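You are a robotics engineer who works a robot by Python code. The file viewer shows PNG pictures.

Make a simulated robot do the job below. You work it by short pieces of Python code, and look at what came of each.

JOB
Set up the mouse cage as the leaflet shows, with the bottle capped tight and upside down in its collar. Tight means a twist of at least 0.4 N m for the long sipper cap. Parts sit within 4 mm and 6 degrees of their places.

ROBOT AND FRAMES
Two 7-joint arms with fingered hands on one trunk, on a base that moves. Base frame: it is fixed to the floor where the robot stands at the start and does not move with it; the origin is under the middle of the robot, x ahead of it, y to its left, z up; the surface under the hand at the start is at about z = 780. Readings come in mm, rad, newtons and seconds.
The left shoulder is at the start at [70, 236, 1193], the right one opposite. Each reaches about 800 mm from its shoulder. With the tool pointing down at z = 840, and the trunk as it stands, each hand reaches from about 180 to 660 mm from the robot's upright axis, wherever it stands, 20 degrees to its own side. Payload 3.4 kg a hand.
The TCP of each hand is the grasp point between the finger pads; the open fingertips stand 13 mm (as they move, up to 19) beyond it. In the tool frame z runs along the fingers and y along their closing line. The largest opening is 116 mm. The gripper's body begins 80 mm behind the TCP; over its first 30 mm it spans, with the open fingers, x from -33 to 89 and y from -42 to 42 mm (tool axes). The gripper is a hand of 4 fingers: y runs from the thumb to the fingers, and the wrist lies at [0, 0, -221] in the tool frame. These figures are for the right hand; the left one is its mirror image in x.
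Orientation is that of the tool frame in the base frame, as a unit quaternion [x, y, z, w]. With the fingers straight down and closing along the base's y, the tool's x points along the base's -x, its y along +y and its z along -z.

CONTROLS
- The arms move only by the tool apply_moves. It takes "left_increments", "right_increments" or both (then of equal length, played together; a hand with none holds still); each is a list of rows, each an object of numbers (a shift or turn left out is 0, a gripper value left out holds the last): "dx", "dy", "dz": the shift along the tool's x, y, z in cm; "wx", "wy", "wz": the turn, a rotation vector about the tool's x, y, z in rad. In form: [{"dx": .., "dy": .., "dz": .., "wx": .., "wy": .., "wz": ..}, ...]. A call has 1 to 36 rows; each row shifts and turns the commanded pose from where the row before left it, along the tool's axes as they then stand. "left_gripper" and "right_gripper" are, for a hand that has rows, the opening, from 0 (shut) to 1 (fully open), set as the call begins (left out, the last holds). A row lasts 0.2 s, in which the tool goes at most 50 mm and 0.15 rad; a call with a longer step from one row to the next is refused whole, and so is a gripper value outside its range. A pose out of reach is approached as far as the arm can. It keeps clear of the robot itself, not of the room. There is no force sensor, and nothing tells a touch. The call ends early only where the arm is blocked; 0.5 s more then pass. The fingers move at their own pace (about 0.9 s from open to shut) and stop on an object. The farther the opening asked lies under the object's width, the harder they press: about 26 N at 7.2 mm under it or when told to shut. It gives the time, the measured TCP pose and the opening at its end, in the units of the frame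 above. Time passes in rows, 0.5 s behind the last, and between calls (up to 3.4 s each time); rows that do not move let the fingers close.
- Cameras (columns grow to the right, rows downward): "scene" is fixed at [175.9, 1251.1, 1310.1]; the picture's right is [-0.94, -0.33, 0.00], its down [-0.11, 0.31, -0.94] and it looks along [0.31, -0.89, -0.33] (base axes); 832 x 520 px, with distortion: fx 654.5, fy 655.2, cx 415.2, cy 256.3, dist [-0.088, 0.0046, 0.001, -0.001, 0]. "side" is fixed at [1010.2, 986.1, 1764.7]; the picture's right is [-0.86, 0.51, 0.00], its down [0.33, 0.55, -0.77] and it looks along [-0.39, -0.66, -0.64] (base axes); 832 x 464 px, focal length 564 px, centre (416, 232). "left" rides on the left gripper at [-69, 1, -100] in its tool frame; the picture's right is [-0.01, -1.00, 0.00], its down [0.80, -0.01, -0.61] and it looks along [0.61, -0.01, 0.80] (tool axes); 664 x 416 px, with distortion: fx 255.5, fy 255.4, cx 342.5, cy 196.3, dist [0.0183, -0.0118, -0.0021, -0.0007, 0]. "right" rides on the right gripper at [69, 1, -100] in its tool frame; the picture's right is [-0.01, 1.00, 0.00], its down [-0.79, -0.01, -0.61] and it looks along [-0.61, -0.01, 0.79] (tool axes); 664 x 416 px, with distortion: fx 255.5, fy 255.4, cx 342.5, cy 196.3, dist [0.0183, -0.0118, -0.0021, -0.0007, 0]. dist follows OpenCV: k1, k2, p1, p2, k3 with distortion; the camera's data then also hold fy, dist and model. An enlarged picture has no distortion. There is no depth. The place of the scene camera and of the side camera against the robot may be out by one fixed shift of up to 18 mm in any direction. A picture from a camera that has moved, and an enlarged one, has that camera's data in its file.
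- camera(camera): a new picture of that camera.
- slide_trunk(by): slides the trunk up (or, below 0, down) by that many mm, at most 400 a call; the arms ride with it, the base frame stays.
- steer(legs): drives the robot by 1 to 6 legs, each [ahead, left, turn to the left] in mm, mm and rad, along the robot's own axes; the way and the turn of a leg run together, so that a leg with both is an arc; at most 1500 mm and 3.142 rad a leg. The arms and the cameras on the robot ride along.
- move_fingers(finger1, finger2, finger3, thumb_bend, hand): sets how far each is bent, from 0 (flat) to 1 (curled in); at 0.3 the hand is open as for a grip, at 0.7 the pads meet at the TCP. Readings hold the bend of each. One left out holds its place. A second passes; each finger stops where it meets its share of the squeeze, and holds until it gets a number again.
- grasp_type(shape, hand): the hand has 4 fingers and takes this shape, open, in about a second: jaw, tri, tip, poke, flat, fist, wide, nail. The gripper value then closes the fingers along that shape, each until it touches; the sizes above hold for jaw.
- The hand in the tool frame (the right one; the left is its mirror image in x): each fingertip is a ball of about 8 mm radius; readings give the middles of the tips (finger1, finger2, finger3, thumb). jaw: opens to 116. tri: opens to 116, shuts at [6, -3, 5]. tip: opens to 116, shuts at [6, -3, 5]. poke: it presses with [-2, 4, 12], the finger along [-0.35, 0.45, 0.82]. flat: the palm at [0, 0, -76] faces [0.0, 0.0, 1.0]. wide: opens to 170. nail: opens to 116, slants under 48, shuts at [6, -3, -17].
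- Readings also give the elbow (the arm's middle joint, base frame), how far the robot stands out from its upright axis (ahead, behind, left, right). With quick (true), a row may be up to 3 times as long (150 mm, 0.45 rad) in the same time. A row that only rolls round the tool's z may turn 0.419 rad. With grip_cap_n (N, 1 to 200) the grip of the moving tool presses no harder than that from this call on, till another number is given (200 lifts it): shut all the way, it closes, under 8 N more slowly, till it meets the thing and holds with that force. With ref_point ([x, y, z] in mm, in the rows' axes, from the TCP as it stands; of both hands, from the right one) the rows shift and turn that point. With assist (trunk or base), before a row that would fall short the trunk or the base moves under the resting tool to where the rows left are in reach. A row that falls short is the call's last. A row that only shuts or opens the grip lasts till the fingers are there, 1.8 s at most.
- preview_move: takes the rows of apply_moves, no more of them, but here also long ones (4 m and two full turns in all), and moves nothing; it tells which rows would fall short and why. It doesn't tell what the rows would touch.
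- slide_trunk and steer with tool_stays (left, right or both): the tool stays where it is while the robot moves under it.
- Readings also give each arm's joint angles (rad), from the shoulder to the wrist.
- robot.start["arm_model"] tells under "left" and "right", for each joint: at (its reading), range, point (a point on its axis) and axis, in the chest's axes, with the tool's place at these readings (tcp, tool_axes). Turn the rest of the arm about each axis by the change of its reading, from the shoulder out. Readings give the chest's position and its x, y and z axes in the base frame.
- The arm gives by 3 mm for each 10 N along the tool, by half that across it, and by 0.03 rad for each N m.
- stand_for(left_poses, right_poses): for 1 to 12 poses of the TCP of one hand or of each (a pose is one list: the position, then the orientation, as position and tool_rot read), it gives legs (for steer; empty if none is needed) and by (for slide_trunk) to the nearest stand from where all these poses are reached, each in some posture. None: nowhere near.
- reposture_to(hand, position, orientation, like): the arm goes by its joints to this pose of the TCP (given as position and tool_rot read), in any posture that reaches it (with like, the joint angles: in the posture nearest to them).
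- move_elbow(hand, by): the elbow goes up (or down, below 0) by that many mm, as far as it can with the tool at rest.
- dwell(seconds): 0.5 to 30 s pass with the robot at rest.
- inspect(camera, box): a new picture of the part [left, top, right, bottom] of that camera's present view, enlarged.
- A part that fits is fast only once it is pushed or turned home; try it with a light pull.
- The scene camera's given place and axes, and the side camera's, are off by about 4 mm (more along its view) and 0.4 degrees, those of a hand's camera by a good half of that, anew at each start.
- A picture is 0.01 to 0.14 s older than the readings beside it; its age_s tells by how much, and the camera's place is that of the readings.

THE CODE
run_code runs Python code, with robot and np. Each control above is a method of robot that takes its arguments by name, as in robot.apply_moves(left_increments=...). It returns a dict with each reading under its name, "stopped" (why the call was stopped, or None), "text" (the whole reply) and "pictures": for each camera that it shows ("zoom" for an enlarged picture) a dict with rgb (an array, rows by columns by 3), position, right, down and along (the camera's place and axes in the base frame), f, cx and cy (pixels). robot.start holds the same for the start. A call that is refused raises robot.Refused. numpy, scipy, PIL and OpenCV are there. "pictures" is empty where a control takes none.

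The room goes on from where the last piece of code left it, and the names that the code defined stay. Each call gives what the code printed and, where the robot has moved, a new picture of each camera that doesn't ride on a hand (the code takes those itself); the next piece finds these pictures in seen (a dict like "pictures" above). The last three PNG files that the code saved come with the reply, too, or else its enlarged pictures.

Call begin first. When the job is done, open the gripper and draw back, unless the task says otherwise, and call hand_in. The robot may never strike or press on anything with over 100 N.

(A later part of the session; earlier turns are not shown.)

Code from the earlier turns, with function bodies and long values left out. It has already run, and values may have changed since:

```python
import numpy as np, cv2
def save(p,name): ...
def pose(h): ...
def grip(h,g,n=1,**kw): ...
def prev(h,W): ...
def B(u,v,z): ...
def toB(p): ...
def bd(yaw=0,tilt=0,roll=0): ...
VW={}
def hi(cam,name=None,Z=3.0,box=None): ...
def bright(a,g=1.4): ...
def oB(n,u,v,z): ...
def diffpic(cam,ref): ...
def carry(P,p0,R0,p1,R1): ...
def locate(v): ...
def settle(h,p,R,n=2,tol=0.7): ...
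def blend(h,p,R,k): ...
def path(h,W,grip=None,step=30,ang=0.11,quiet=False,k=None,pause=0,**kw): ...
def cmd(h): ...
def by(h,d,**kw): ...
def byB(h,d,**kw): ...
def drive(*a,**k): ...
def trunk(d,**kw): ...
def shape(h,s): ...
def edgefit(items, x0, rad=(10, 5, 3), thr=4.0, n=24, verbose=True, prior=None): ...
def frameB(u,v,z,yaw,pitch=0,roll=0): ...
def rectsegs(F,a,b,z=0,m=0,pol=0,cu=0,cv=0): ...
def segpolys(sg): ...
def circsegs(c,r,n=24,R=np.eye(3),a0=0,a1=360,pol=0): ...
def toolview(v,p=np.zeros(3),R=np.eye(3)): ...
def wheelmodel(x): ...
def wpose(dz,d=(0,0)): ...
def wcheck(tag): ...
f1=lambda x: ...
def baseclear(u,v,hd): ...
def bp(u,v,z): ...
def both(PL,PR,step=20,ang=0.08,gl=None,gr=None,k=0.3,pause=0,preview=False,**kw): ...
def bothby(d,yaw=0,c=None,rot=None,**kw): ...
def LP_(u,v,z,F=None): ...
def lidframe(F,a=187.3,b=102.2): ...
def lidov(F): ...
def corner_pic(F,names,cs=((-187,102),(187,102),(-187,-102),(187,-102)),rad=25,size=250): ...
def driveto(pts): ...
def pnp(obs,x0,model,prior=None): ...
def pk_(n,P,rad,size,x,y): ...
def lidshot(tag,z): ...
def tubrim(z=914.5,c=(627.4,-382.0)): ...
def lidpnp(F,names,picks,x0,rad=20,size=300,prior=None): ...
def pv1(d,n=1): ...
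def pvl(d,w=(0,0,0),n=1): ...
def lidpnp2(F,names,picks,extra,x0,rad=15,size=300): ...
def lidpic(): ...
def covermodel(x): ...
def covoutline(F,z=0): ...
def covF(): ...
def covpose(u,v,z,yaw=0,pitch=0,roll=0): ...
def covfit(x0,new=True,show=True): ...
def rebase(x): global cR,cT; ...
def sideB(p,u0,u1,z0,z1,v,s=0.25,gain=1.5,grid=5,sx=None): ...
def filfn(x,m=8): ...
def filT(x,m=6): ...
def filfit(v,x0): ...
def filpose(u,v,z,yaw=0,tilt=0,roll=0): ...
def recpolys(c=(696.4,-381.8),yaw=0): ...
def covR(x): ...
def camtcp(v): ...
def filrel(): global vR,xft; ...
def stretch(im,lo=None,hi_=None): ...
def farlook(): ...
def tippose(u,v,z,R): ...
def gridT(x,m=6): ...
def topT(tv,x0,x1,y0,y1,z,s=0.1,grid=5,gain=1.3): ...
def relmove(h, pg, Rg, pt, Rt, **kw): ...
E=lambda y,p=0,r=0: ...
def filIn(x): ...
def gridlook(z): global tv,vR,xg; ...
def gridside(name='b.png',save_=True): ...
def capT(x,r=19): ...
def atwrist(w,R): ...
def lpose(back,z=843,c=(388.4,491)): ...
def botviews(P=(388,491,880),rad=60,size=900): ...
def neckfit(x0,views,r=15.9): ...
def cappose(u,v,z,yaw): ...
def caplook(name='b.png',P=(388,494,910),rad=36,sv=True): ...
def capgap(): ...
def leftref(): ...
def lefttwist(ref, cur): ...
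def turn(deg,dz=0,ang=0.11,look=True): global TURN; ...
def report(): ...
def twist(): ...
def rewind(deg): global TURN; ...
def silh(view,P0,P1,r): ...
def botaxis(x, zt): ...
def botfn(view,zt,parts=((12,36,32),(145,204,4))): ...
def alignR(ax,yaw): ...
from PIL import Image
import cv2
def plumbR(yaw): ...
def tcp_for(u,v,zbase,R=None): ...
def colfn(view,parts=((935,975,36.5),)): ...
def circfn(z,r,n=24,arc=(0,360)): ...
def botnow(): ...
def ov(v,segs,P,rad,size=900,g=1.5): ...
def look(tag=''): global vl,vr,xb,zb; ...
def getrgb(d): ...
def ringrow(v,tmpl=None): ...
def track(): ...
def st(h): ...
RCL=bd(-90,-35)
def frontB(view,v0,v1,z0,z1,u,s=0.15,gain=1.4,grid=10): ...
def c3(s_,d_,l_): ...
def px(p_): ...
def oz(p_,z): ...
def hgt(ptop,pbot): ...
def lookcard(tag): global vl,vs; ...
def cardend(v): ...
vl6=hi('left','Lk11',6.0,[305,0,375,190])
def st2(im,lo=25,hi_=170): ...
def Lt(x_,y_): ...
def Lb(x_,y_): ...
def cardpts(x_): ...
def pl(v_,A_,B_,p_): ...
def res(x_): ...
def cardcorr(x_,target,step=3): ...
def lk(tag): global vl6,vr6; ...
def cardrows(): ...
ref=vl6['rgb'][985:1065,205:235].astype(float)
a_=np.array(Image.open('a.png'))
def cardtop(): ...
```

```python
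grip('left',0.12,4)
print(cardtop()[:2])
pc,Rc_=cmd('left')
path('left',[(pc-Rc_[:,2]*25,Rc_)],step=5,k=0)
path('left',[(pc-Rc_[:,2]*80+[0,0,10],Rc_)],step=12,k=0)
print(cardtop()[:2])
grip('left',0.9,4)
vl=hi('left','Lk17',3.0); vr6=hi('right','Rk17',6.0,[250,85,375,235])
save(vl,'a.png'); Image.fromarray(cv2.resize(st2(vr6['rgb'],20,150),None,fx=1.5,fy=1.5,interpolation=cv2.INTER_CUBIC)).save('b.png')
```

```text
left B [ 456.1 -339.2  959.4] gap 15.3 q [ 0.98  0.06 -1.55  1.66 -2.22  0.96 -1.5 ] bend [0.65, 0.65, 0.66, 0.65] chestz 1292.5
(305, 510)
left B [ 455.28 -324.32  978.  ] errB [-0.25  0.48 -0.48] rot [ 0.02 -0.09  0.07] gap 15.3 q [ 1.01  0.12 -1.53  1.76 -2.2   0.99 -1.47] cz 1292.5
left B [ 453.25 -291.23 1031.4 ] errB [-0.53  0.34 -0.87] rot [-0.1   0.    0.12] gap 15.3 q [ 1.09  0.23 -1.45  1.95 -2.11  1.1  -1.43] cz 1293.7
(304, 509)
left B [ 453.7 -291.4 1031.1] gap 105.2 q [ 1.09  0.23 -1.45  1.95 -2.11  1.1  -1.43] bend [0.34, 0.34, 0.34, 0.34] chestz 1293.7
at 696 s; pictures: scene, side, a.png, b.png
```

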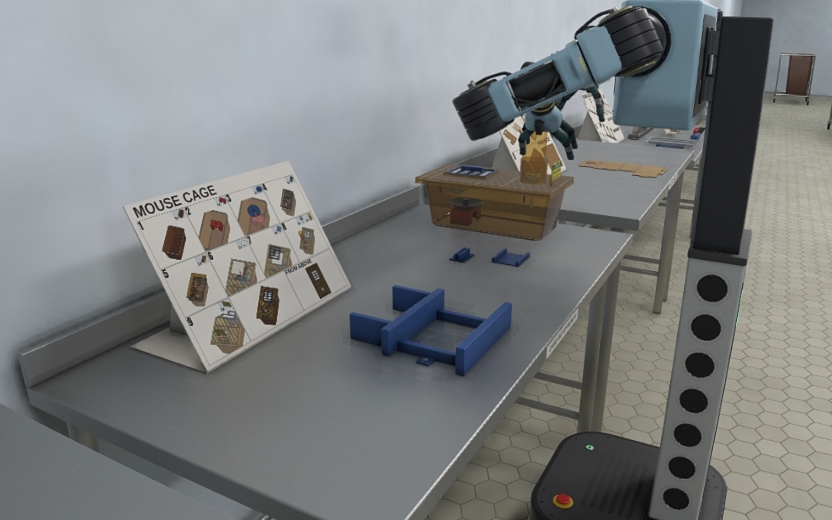

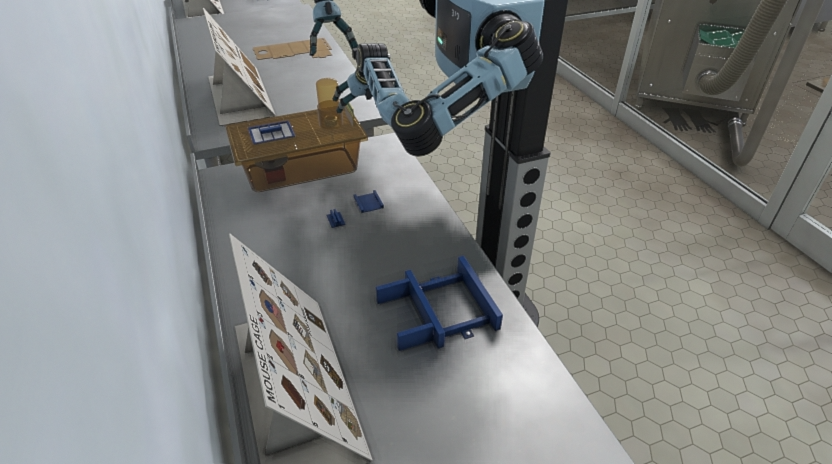

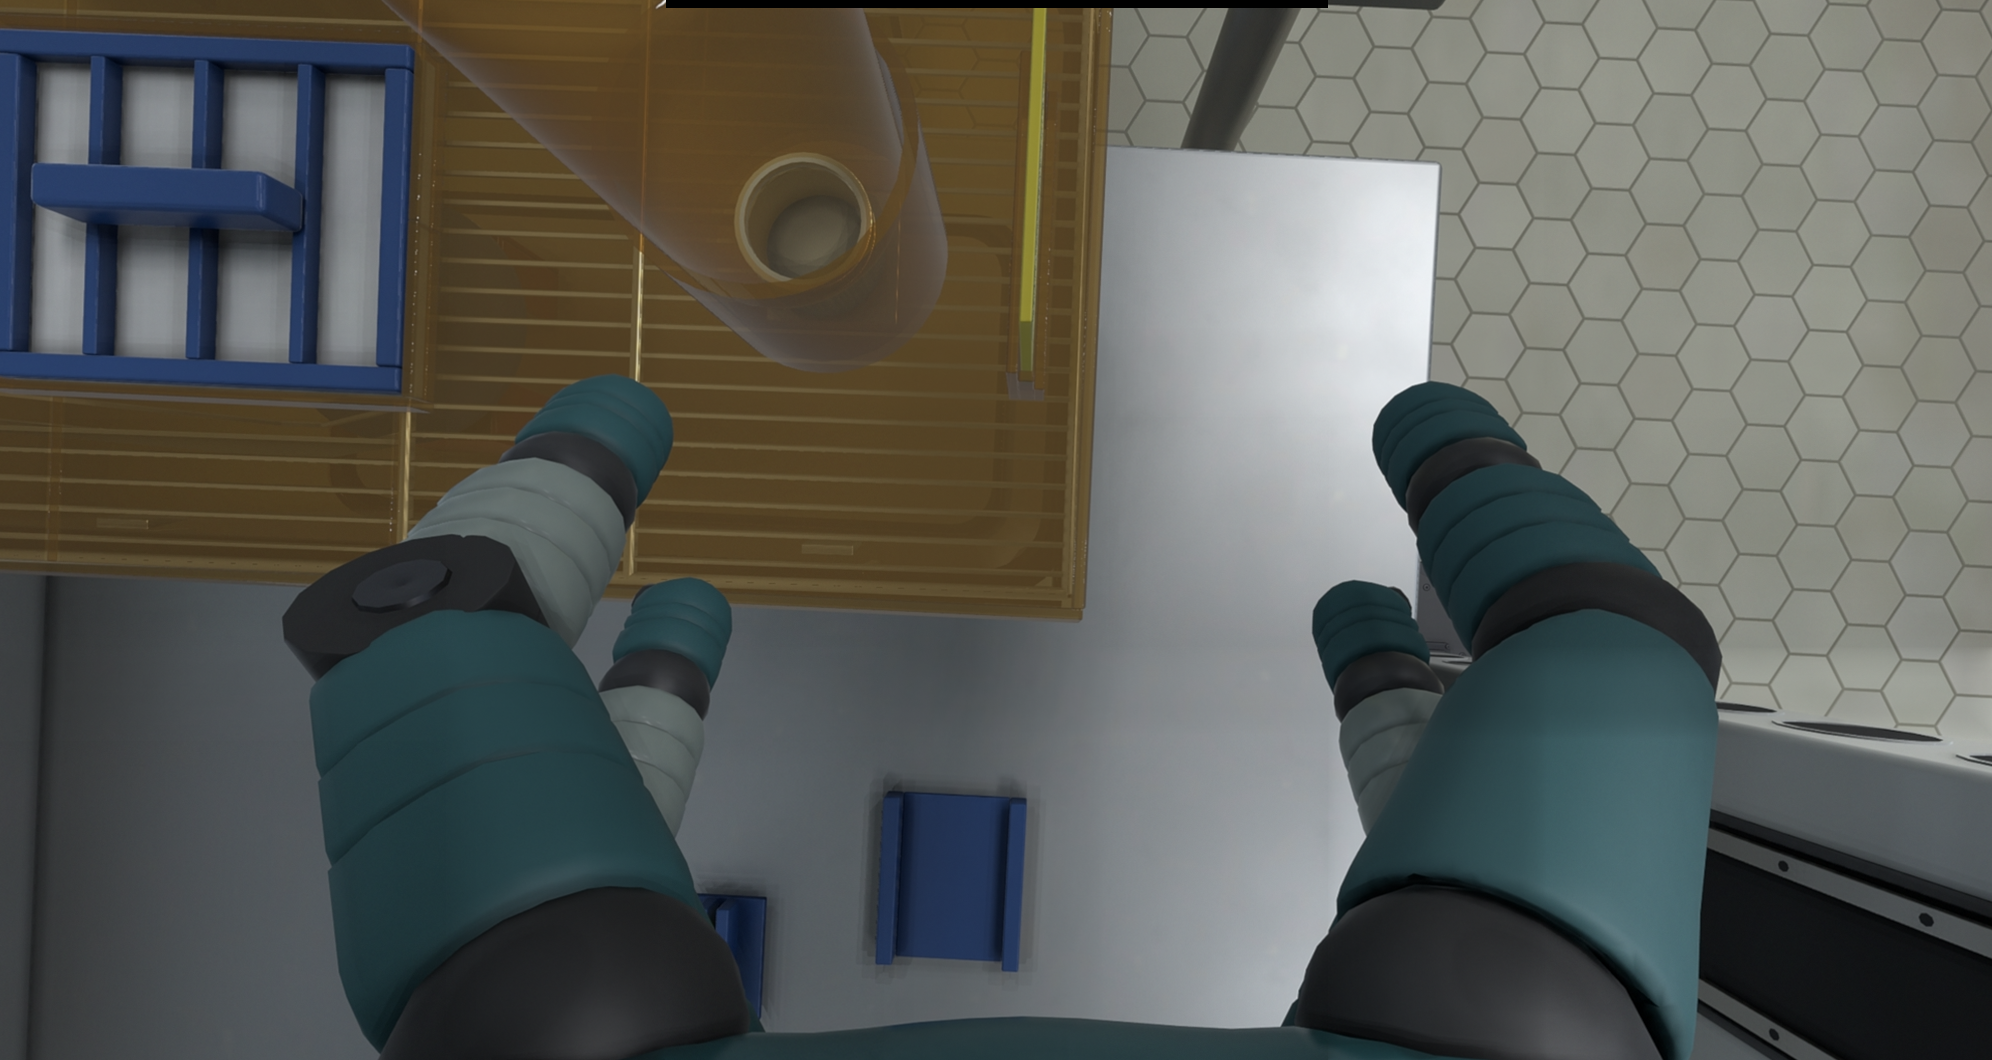

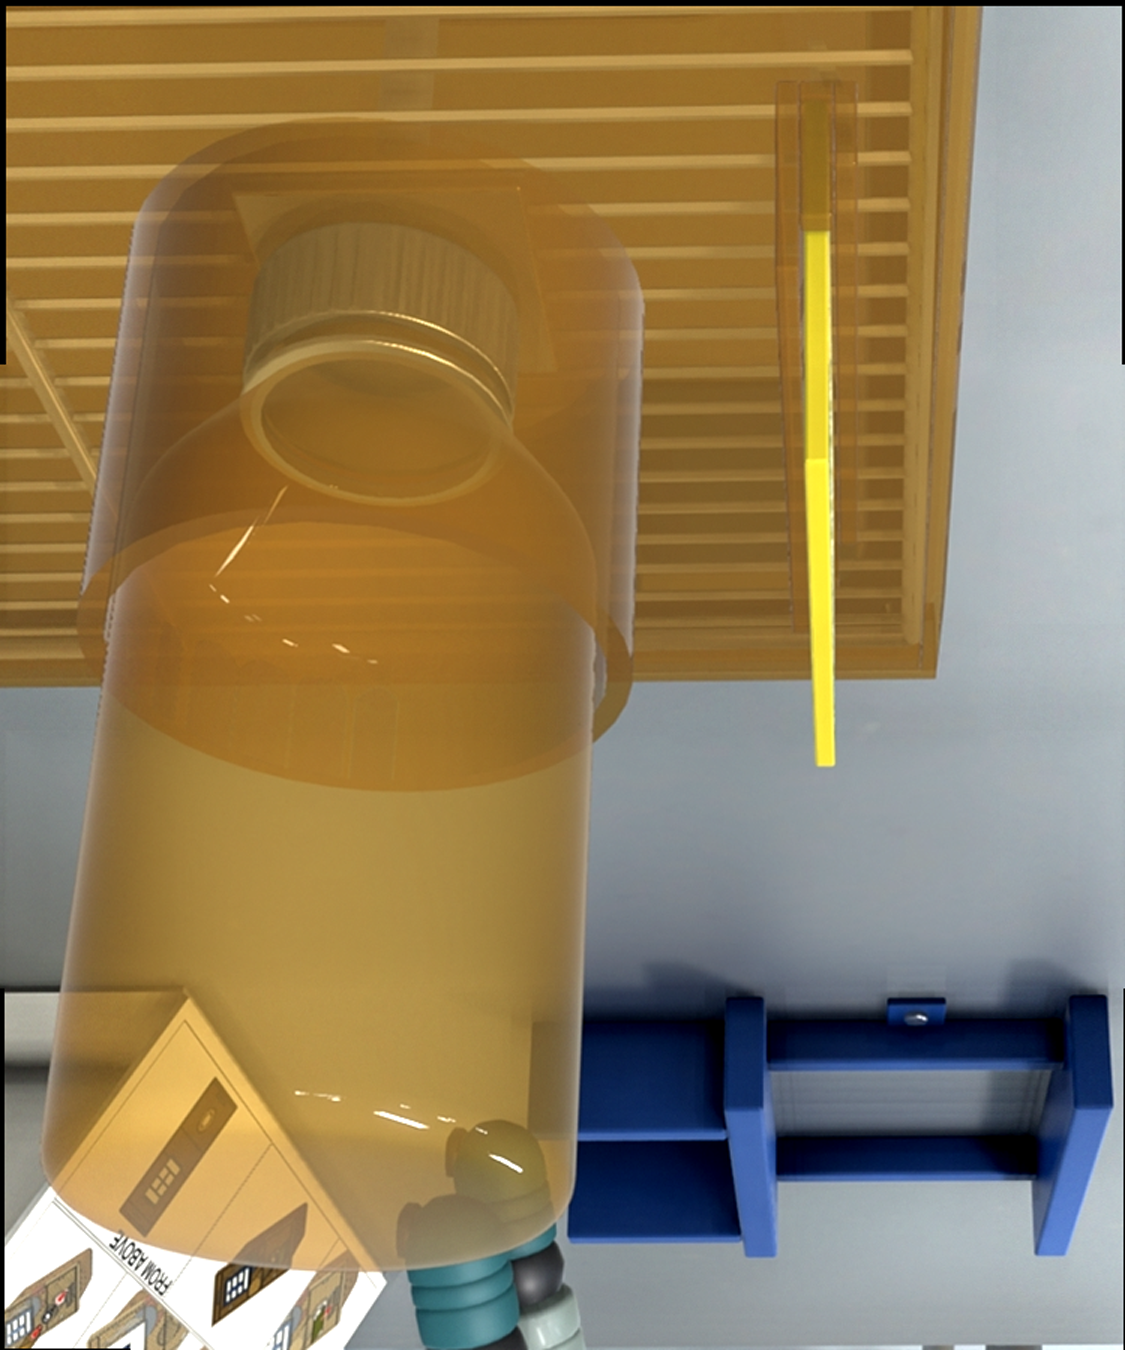

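```python
WL=[(B(470,-180,1080),RCL),(B(520,-20,1130),bd(-60,-25))]
t_=prev('left',WL)['text']
if t_.startswith('every'): path('left',WL,step=25,k=0)
trunk(110)
vs=hi('scene','Sfin',6.0,[405,115,590,250]); vd=hi('side','Dfin',6.0,[215,65,385,200])
Image.fromarray(cv2.resize(bright(vs['rgb'],1.5),None,fx=1.7,fy=1.7,interpolation=cv2.INTER_CUBIC)).save('a.png')
Image.fromarray(cv2.resize(bright(vd['rgb'],1.4),None,fx=1.6,fy=1.6,interpolation=cv2.INTER_CUBIC)).save('b.png')
```

```text
every row is in reach
left fingertips at the last pose, as now bent (base frame): [[572.0, -97.0, 1136.0], [560.0, -65.0, 1119.0], [448.0, -108.0, 1119.0], [460.0, -139.0, 1135.0]]
left B [ 518.03  -18.95 1130.5 ] errB [-1.97  1.05  0.5 ] rot [ 0.15 -0.24  0.4 ] gap 105.2 q [ 1.24  1.03 -1.09  2.36 -1.66  1.4  -1.33] cz 1294.2
chest [110.4, -142.8, 1403.4]
at 701 s; pictures: scene, side, a.png, b.png
```

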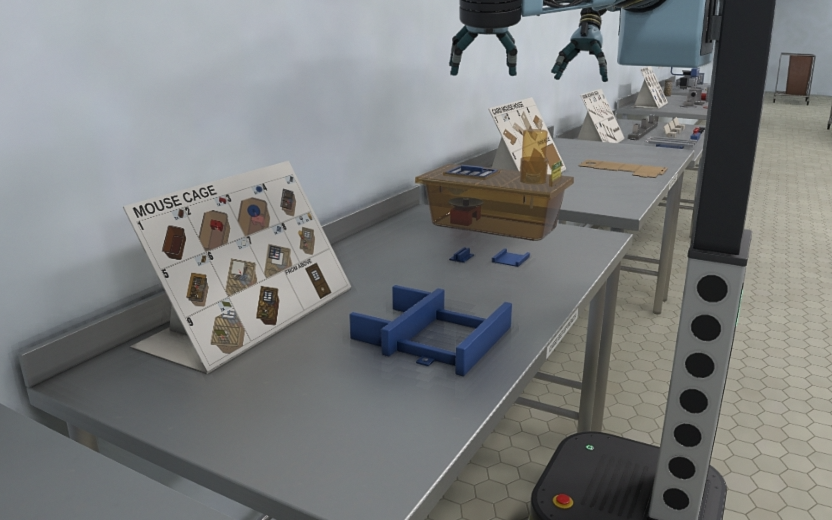

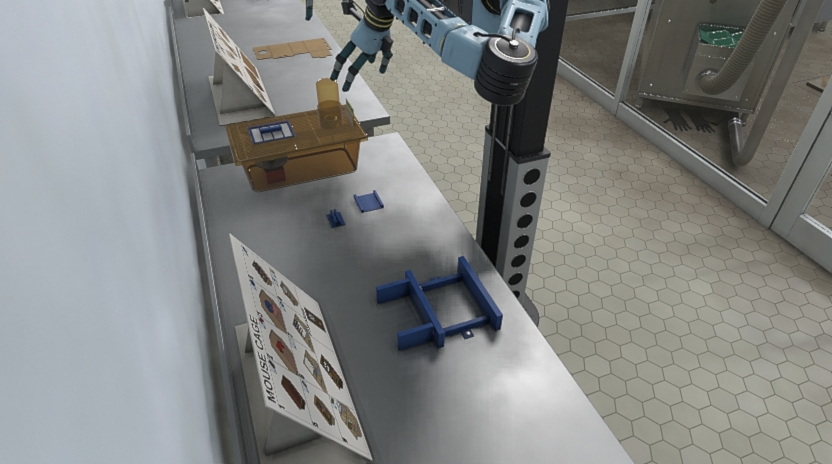

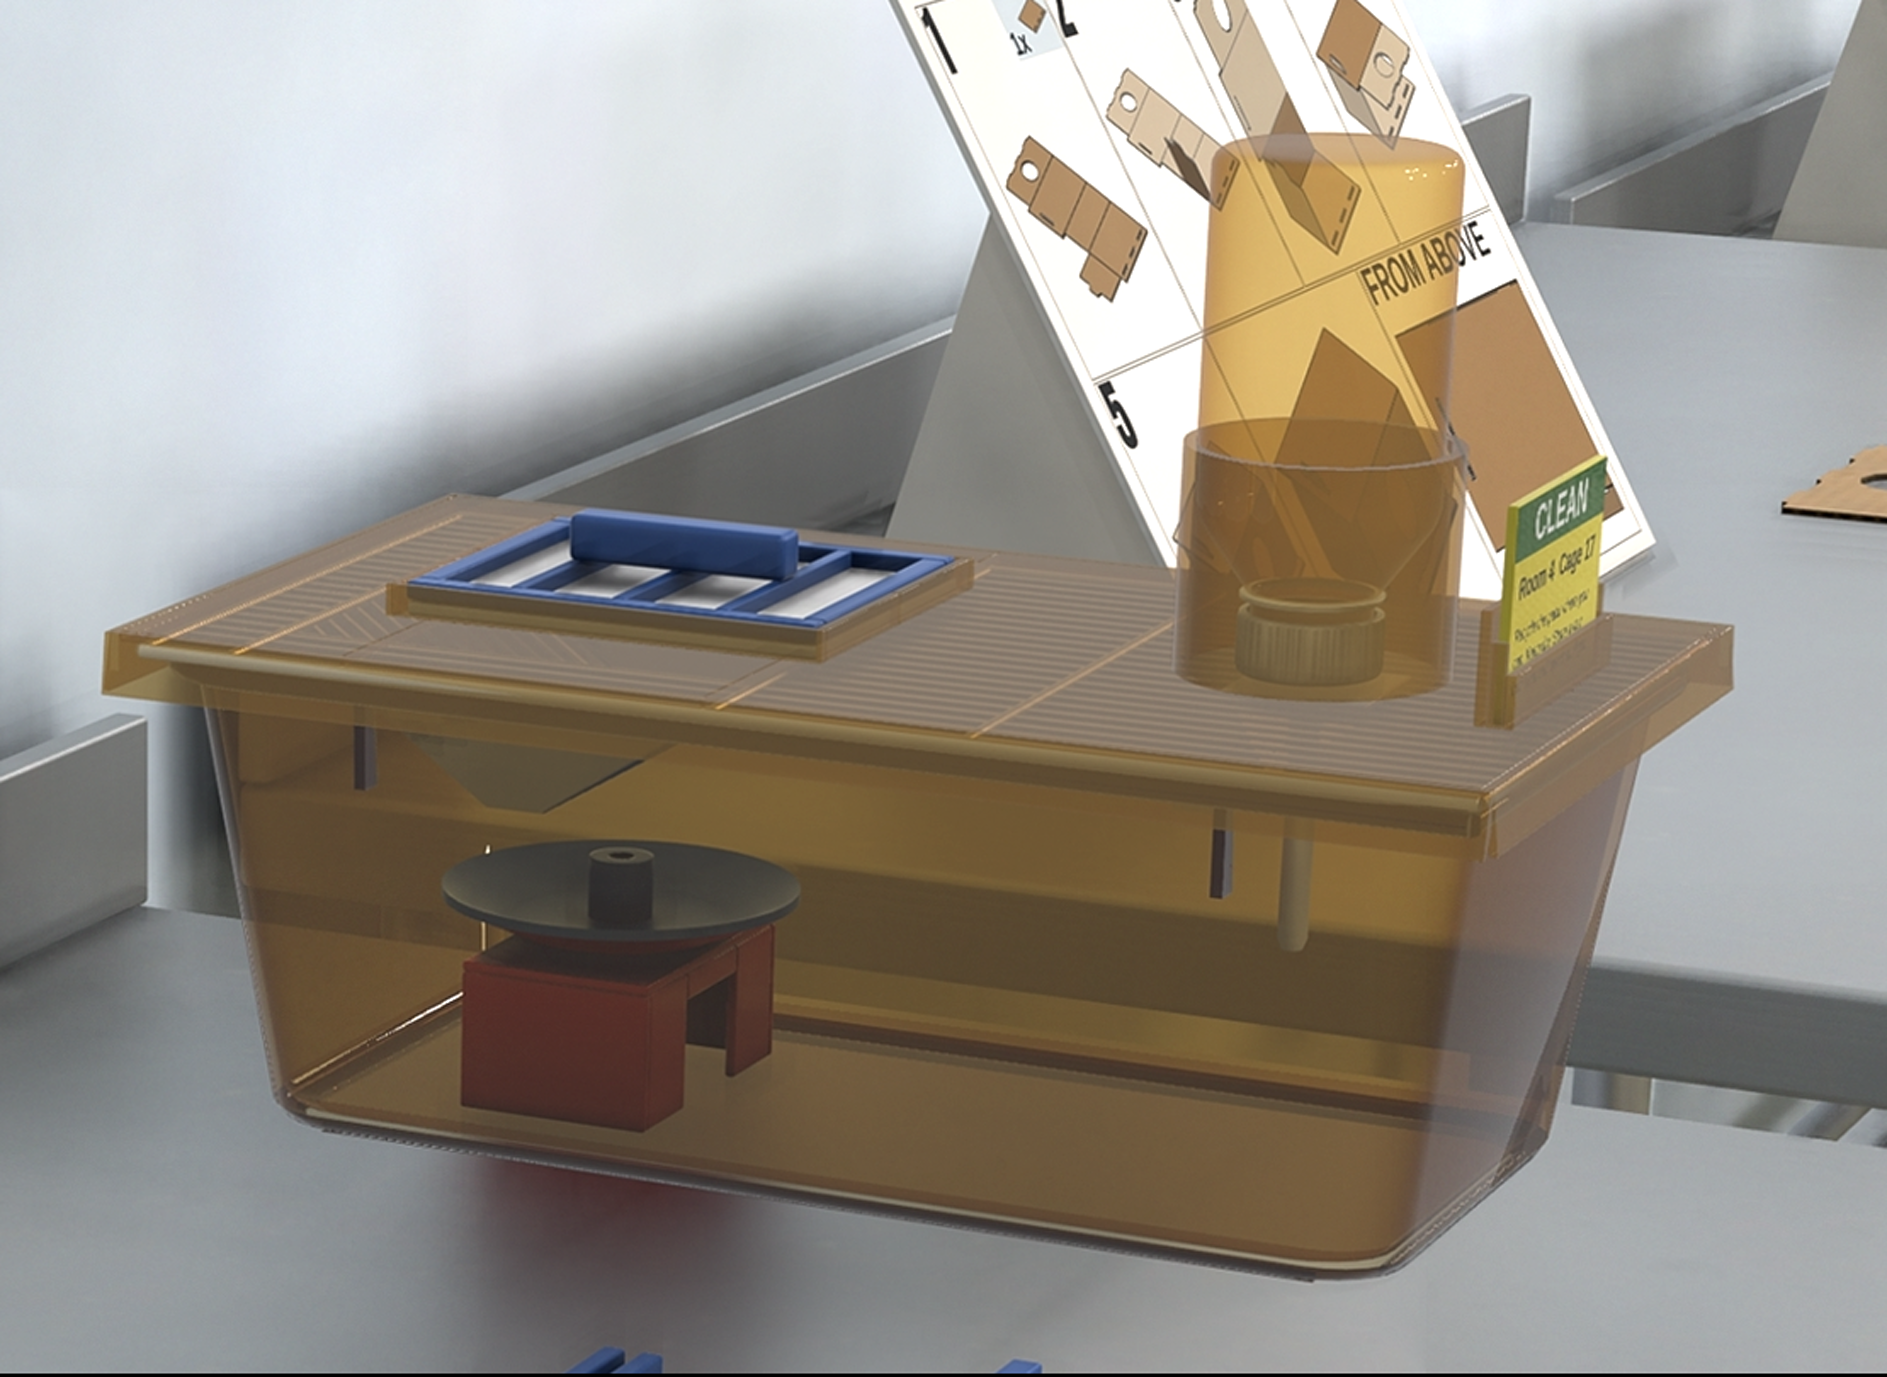

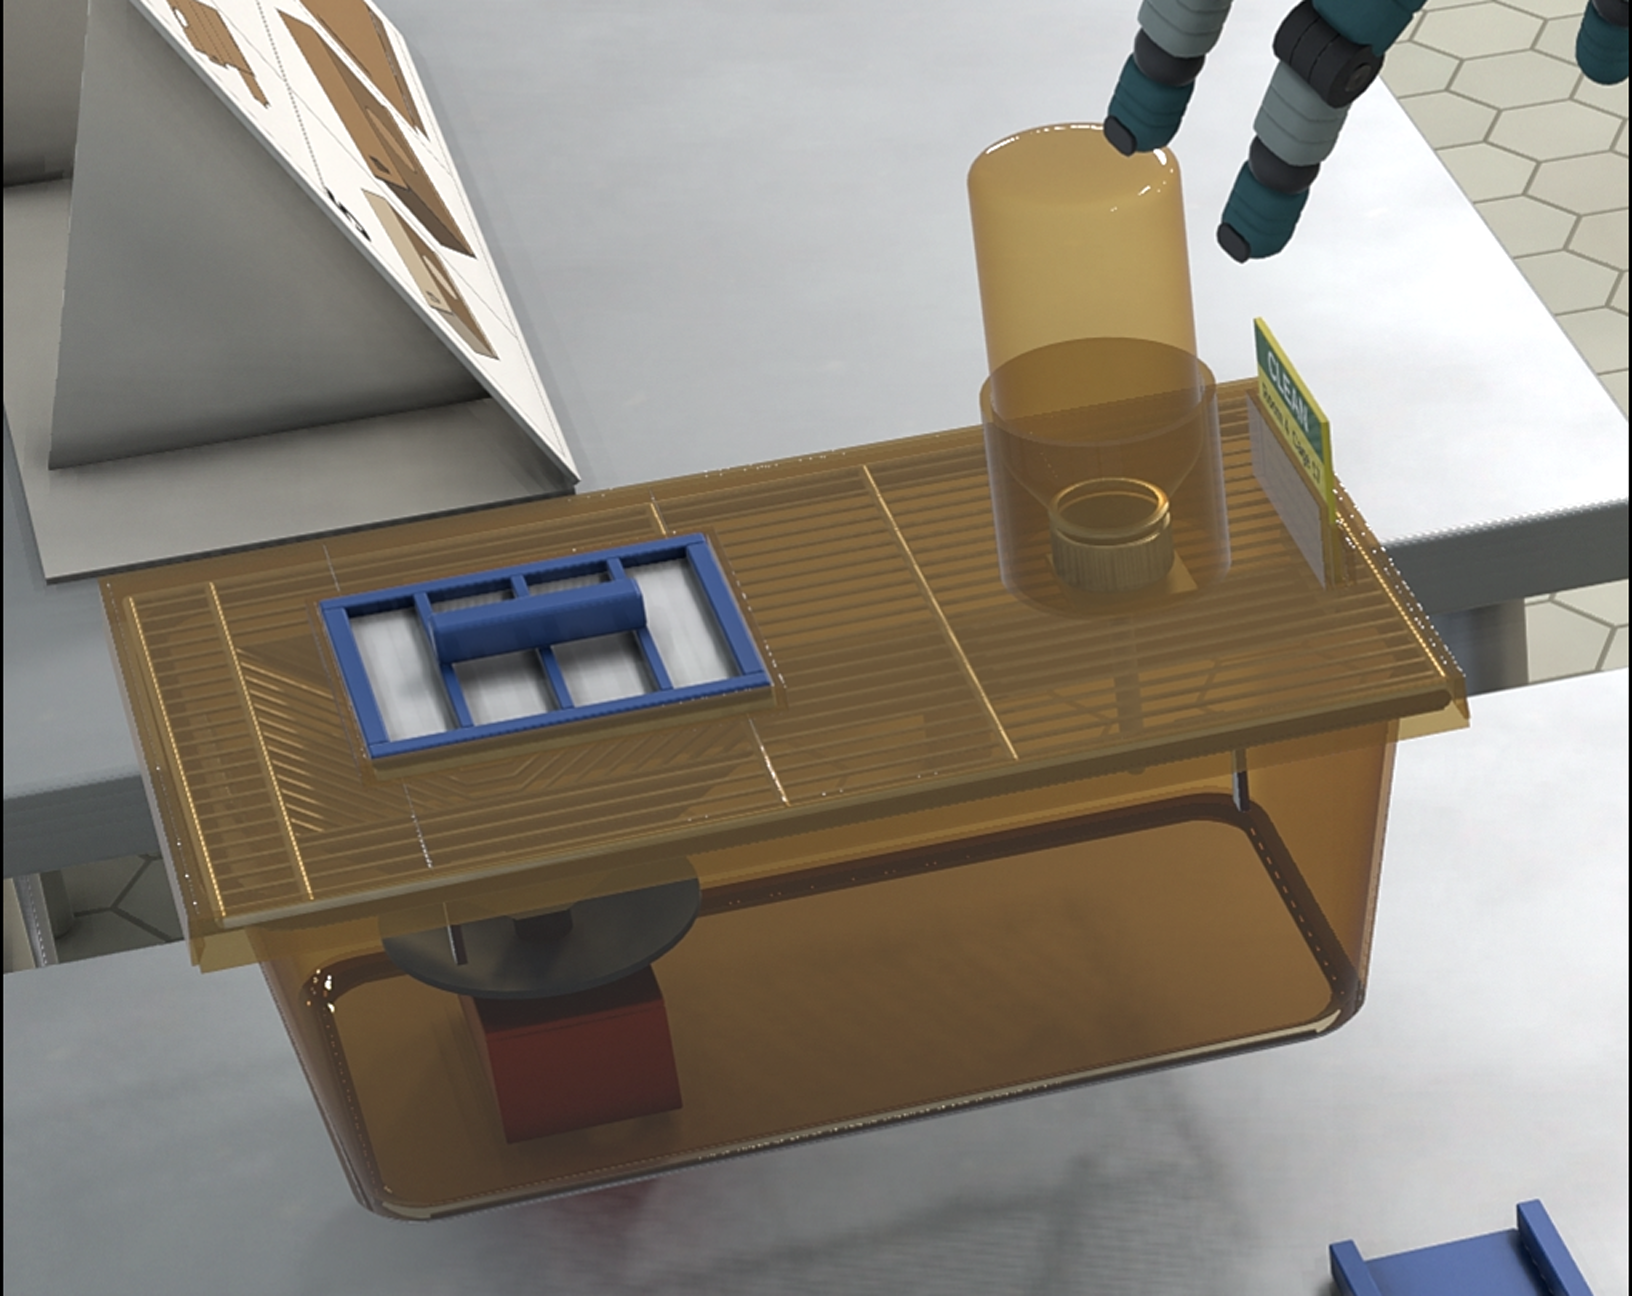

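```python
xf=edgefit([(vs,botfn(vs,1057.5,((12,65,32),(185,205,4)))),(vd,botfn(vd,1057.5,((15,65,32),))),(VW['Lk17'],botfn(VW['Lk17'],1057.5,((45,72,32),)))],[517.5,-383,517.5,-383],rad=(10,5,3))
print('bottle base/tip',xf,'tilt deg',np.degrees(np.hypot(xf[0]-xf[2],xf[1]-xf[3])/211))
cf=edgefit([(vs,colfn(vs)),(vd,colfn(vd))],[517.,-383.],rad=(10,5,3)); print('collar',cf)
ims=[]
for k_ in ('sdd','scd','sc3','sc_cov','sc_cov2','Sfin'):
    v_=VW[k_]
    if v_['cam']!='scene': continue
    try:
        im=sideB(v_,660,810,775,880,-382,s=0.35,gain=1.6,grid=10); im=getrgb(im); ims.append(im); print(k_,im.shape)
    except Exception as e: print(k_,e)
Image.fromarray(np.hstack(ims[:5])[:,:2140][:, :1995]).save('a.png') if len(ims)<5 else Image.fromarray(np.vstack([np.hstack(ims[:3]),np.hstack(ims[2:5])])).save('a.png')
```

```text
fit [ 518.48 -383.49  517.21 -380.02] n [67, 48, 40] med 0.5405129552632572
bottle base/tip [ 518.48 -383.49  517.21 -380.02] tilt deg 1.003607570916226
fit [ 517.56 -384.97] n [42, 46] med 0.2521207958450994
collar [ 517.56 -384.97]
scd (300, 428, 3)
sc3 (300, 428, 3)
sc_cov (300, 428, 3)
sc_cov2 (300, 428, 3)
Sfin (300, 428, 3)
at 701 s; pictures: a.png
```

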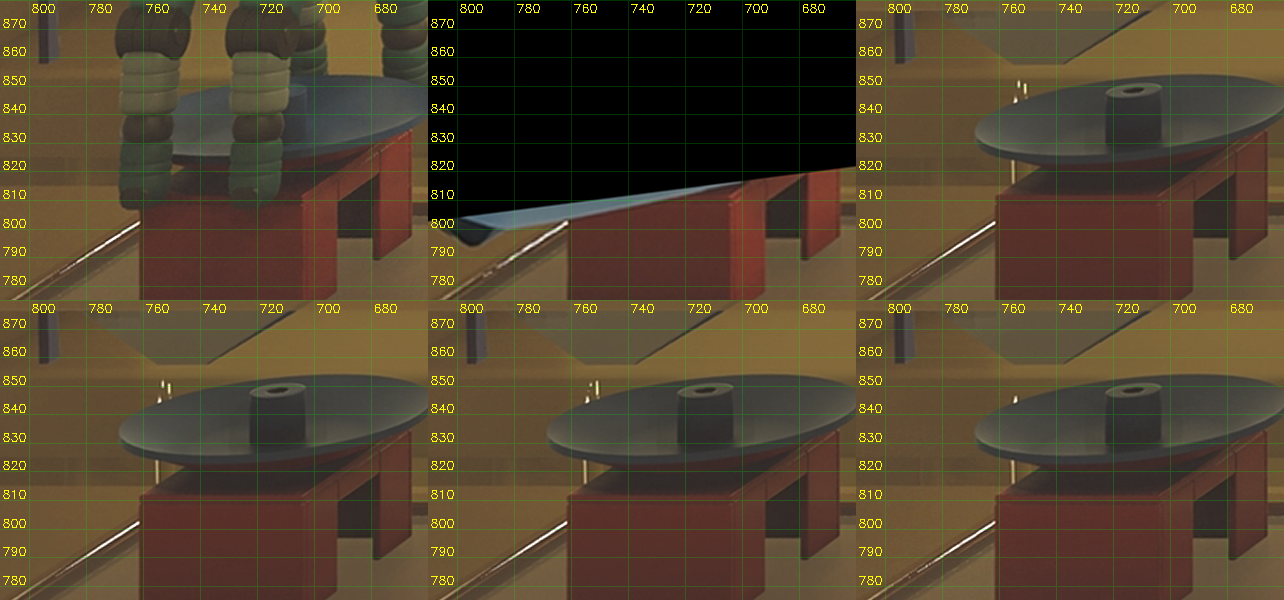

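```python
print([round(baseclear(u_,-120,0)) for u_ in (127,60,0,-20)])
drive(-10,-120,0)
robot.dwell(seconds=3)
st('left'); st('right')
vs2=hi('scene','Sfin2',6.0,[405,115,590,250])
d_=cv2.absdiff(cv2.GaussianBlur(vs2['rgb'],(0,0),2),cv2.GaussianBlur(vs['rgb'],(0,0),2))
print(d_.mean(),np.percentile(d_,99.9))
Image.fromarray(bright(vs2['rgb'],1.4)).save('a.png')
```

```text
[96, 125, 162, 176]
robot at [  -9.4  -120.88] 0.3983372935245697 chest [  -4.75 -120.85 1404.1 ]
left [ 382.27  -14.05 1240.6 ] [-59.5  -25.02   0.42]
right [ 318.48 -534.76 1199.1 ] [ 90.56 -30.18   0.02]
left B [ 382.3  -14.  1240.6] gap 105.2 q [ 1.24  1.04 -1.09  2.36 -1.66  1.4  -1.34] bend [0.34, 0.34, 0.34, 0.34] chestz 1404.1
right B [ 318.5 -534.8 1199.1] gap 115.9 q [ 1.18  1.88 -1.31  1.89 -0.96  1.44 -0.06] bend [0.3, 0.3, 0.3, 0.29] chestz 1404.1
2.0176576576576575 20.0
at 707 s; pictures: scene, side, a.png
```

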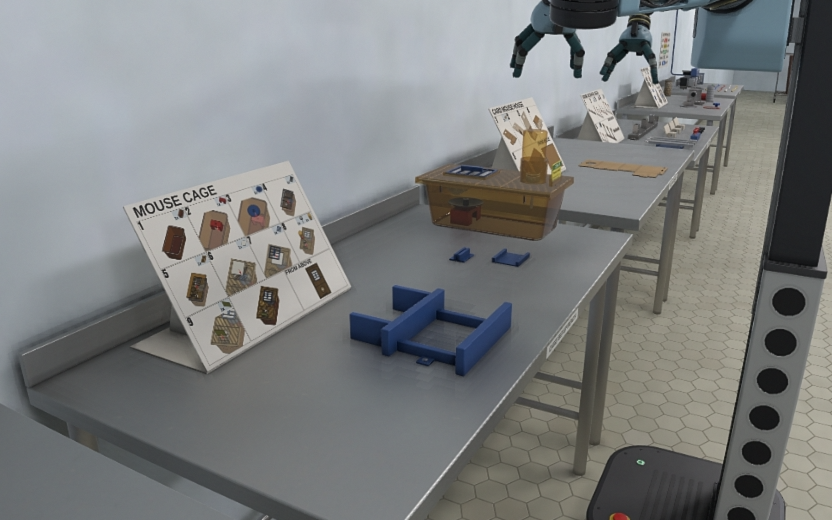

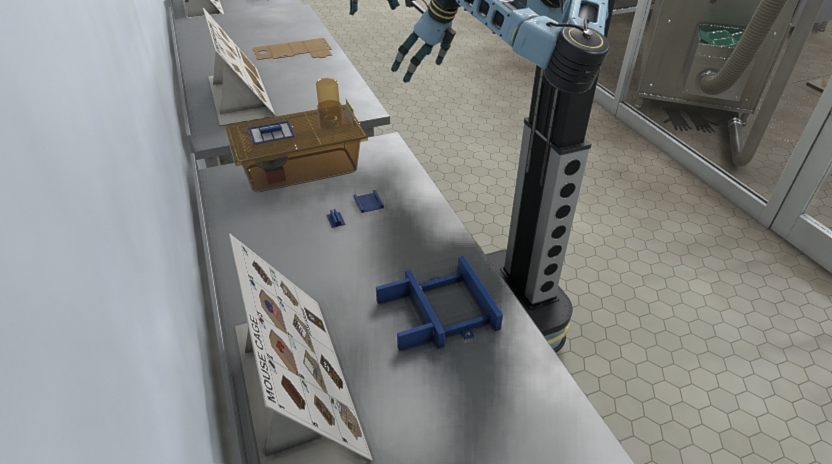

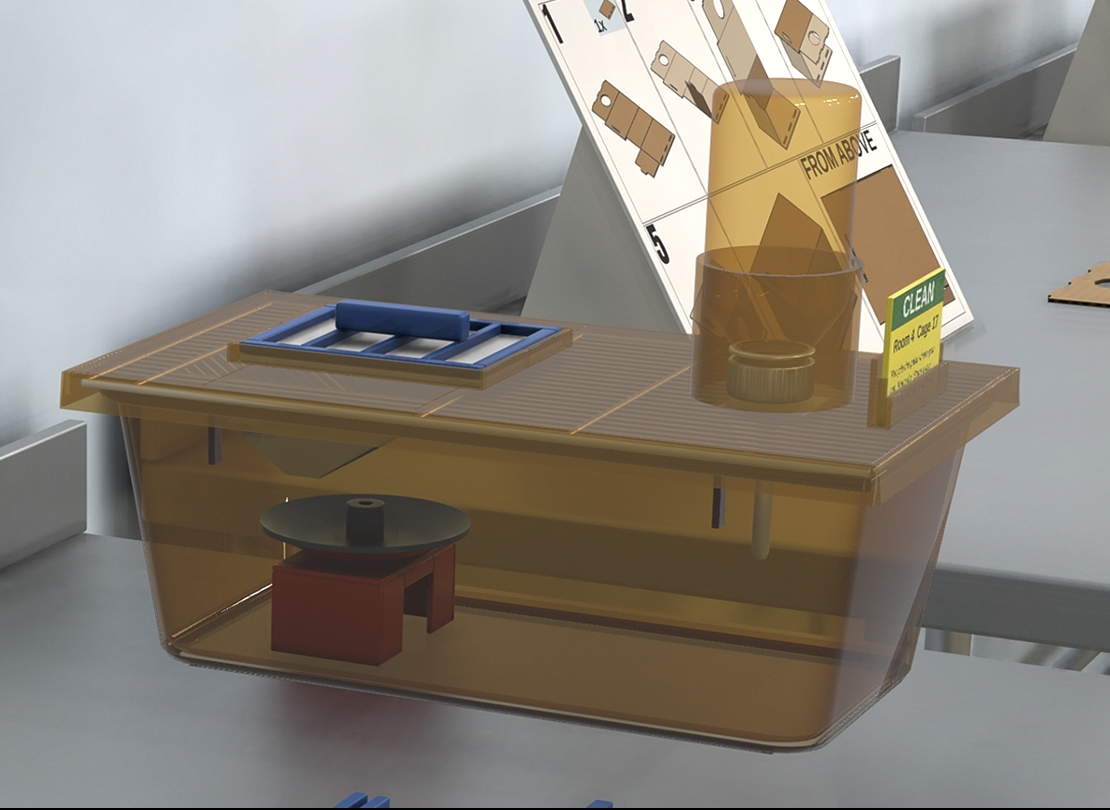

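Request:
hand_in()

```text
Handed in.
```

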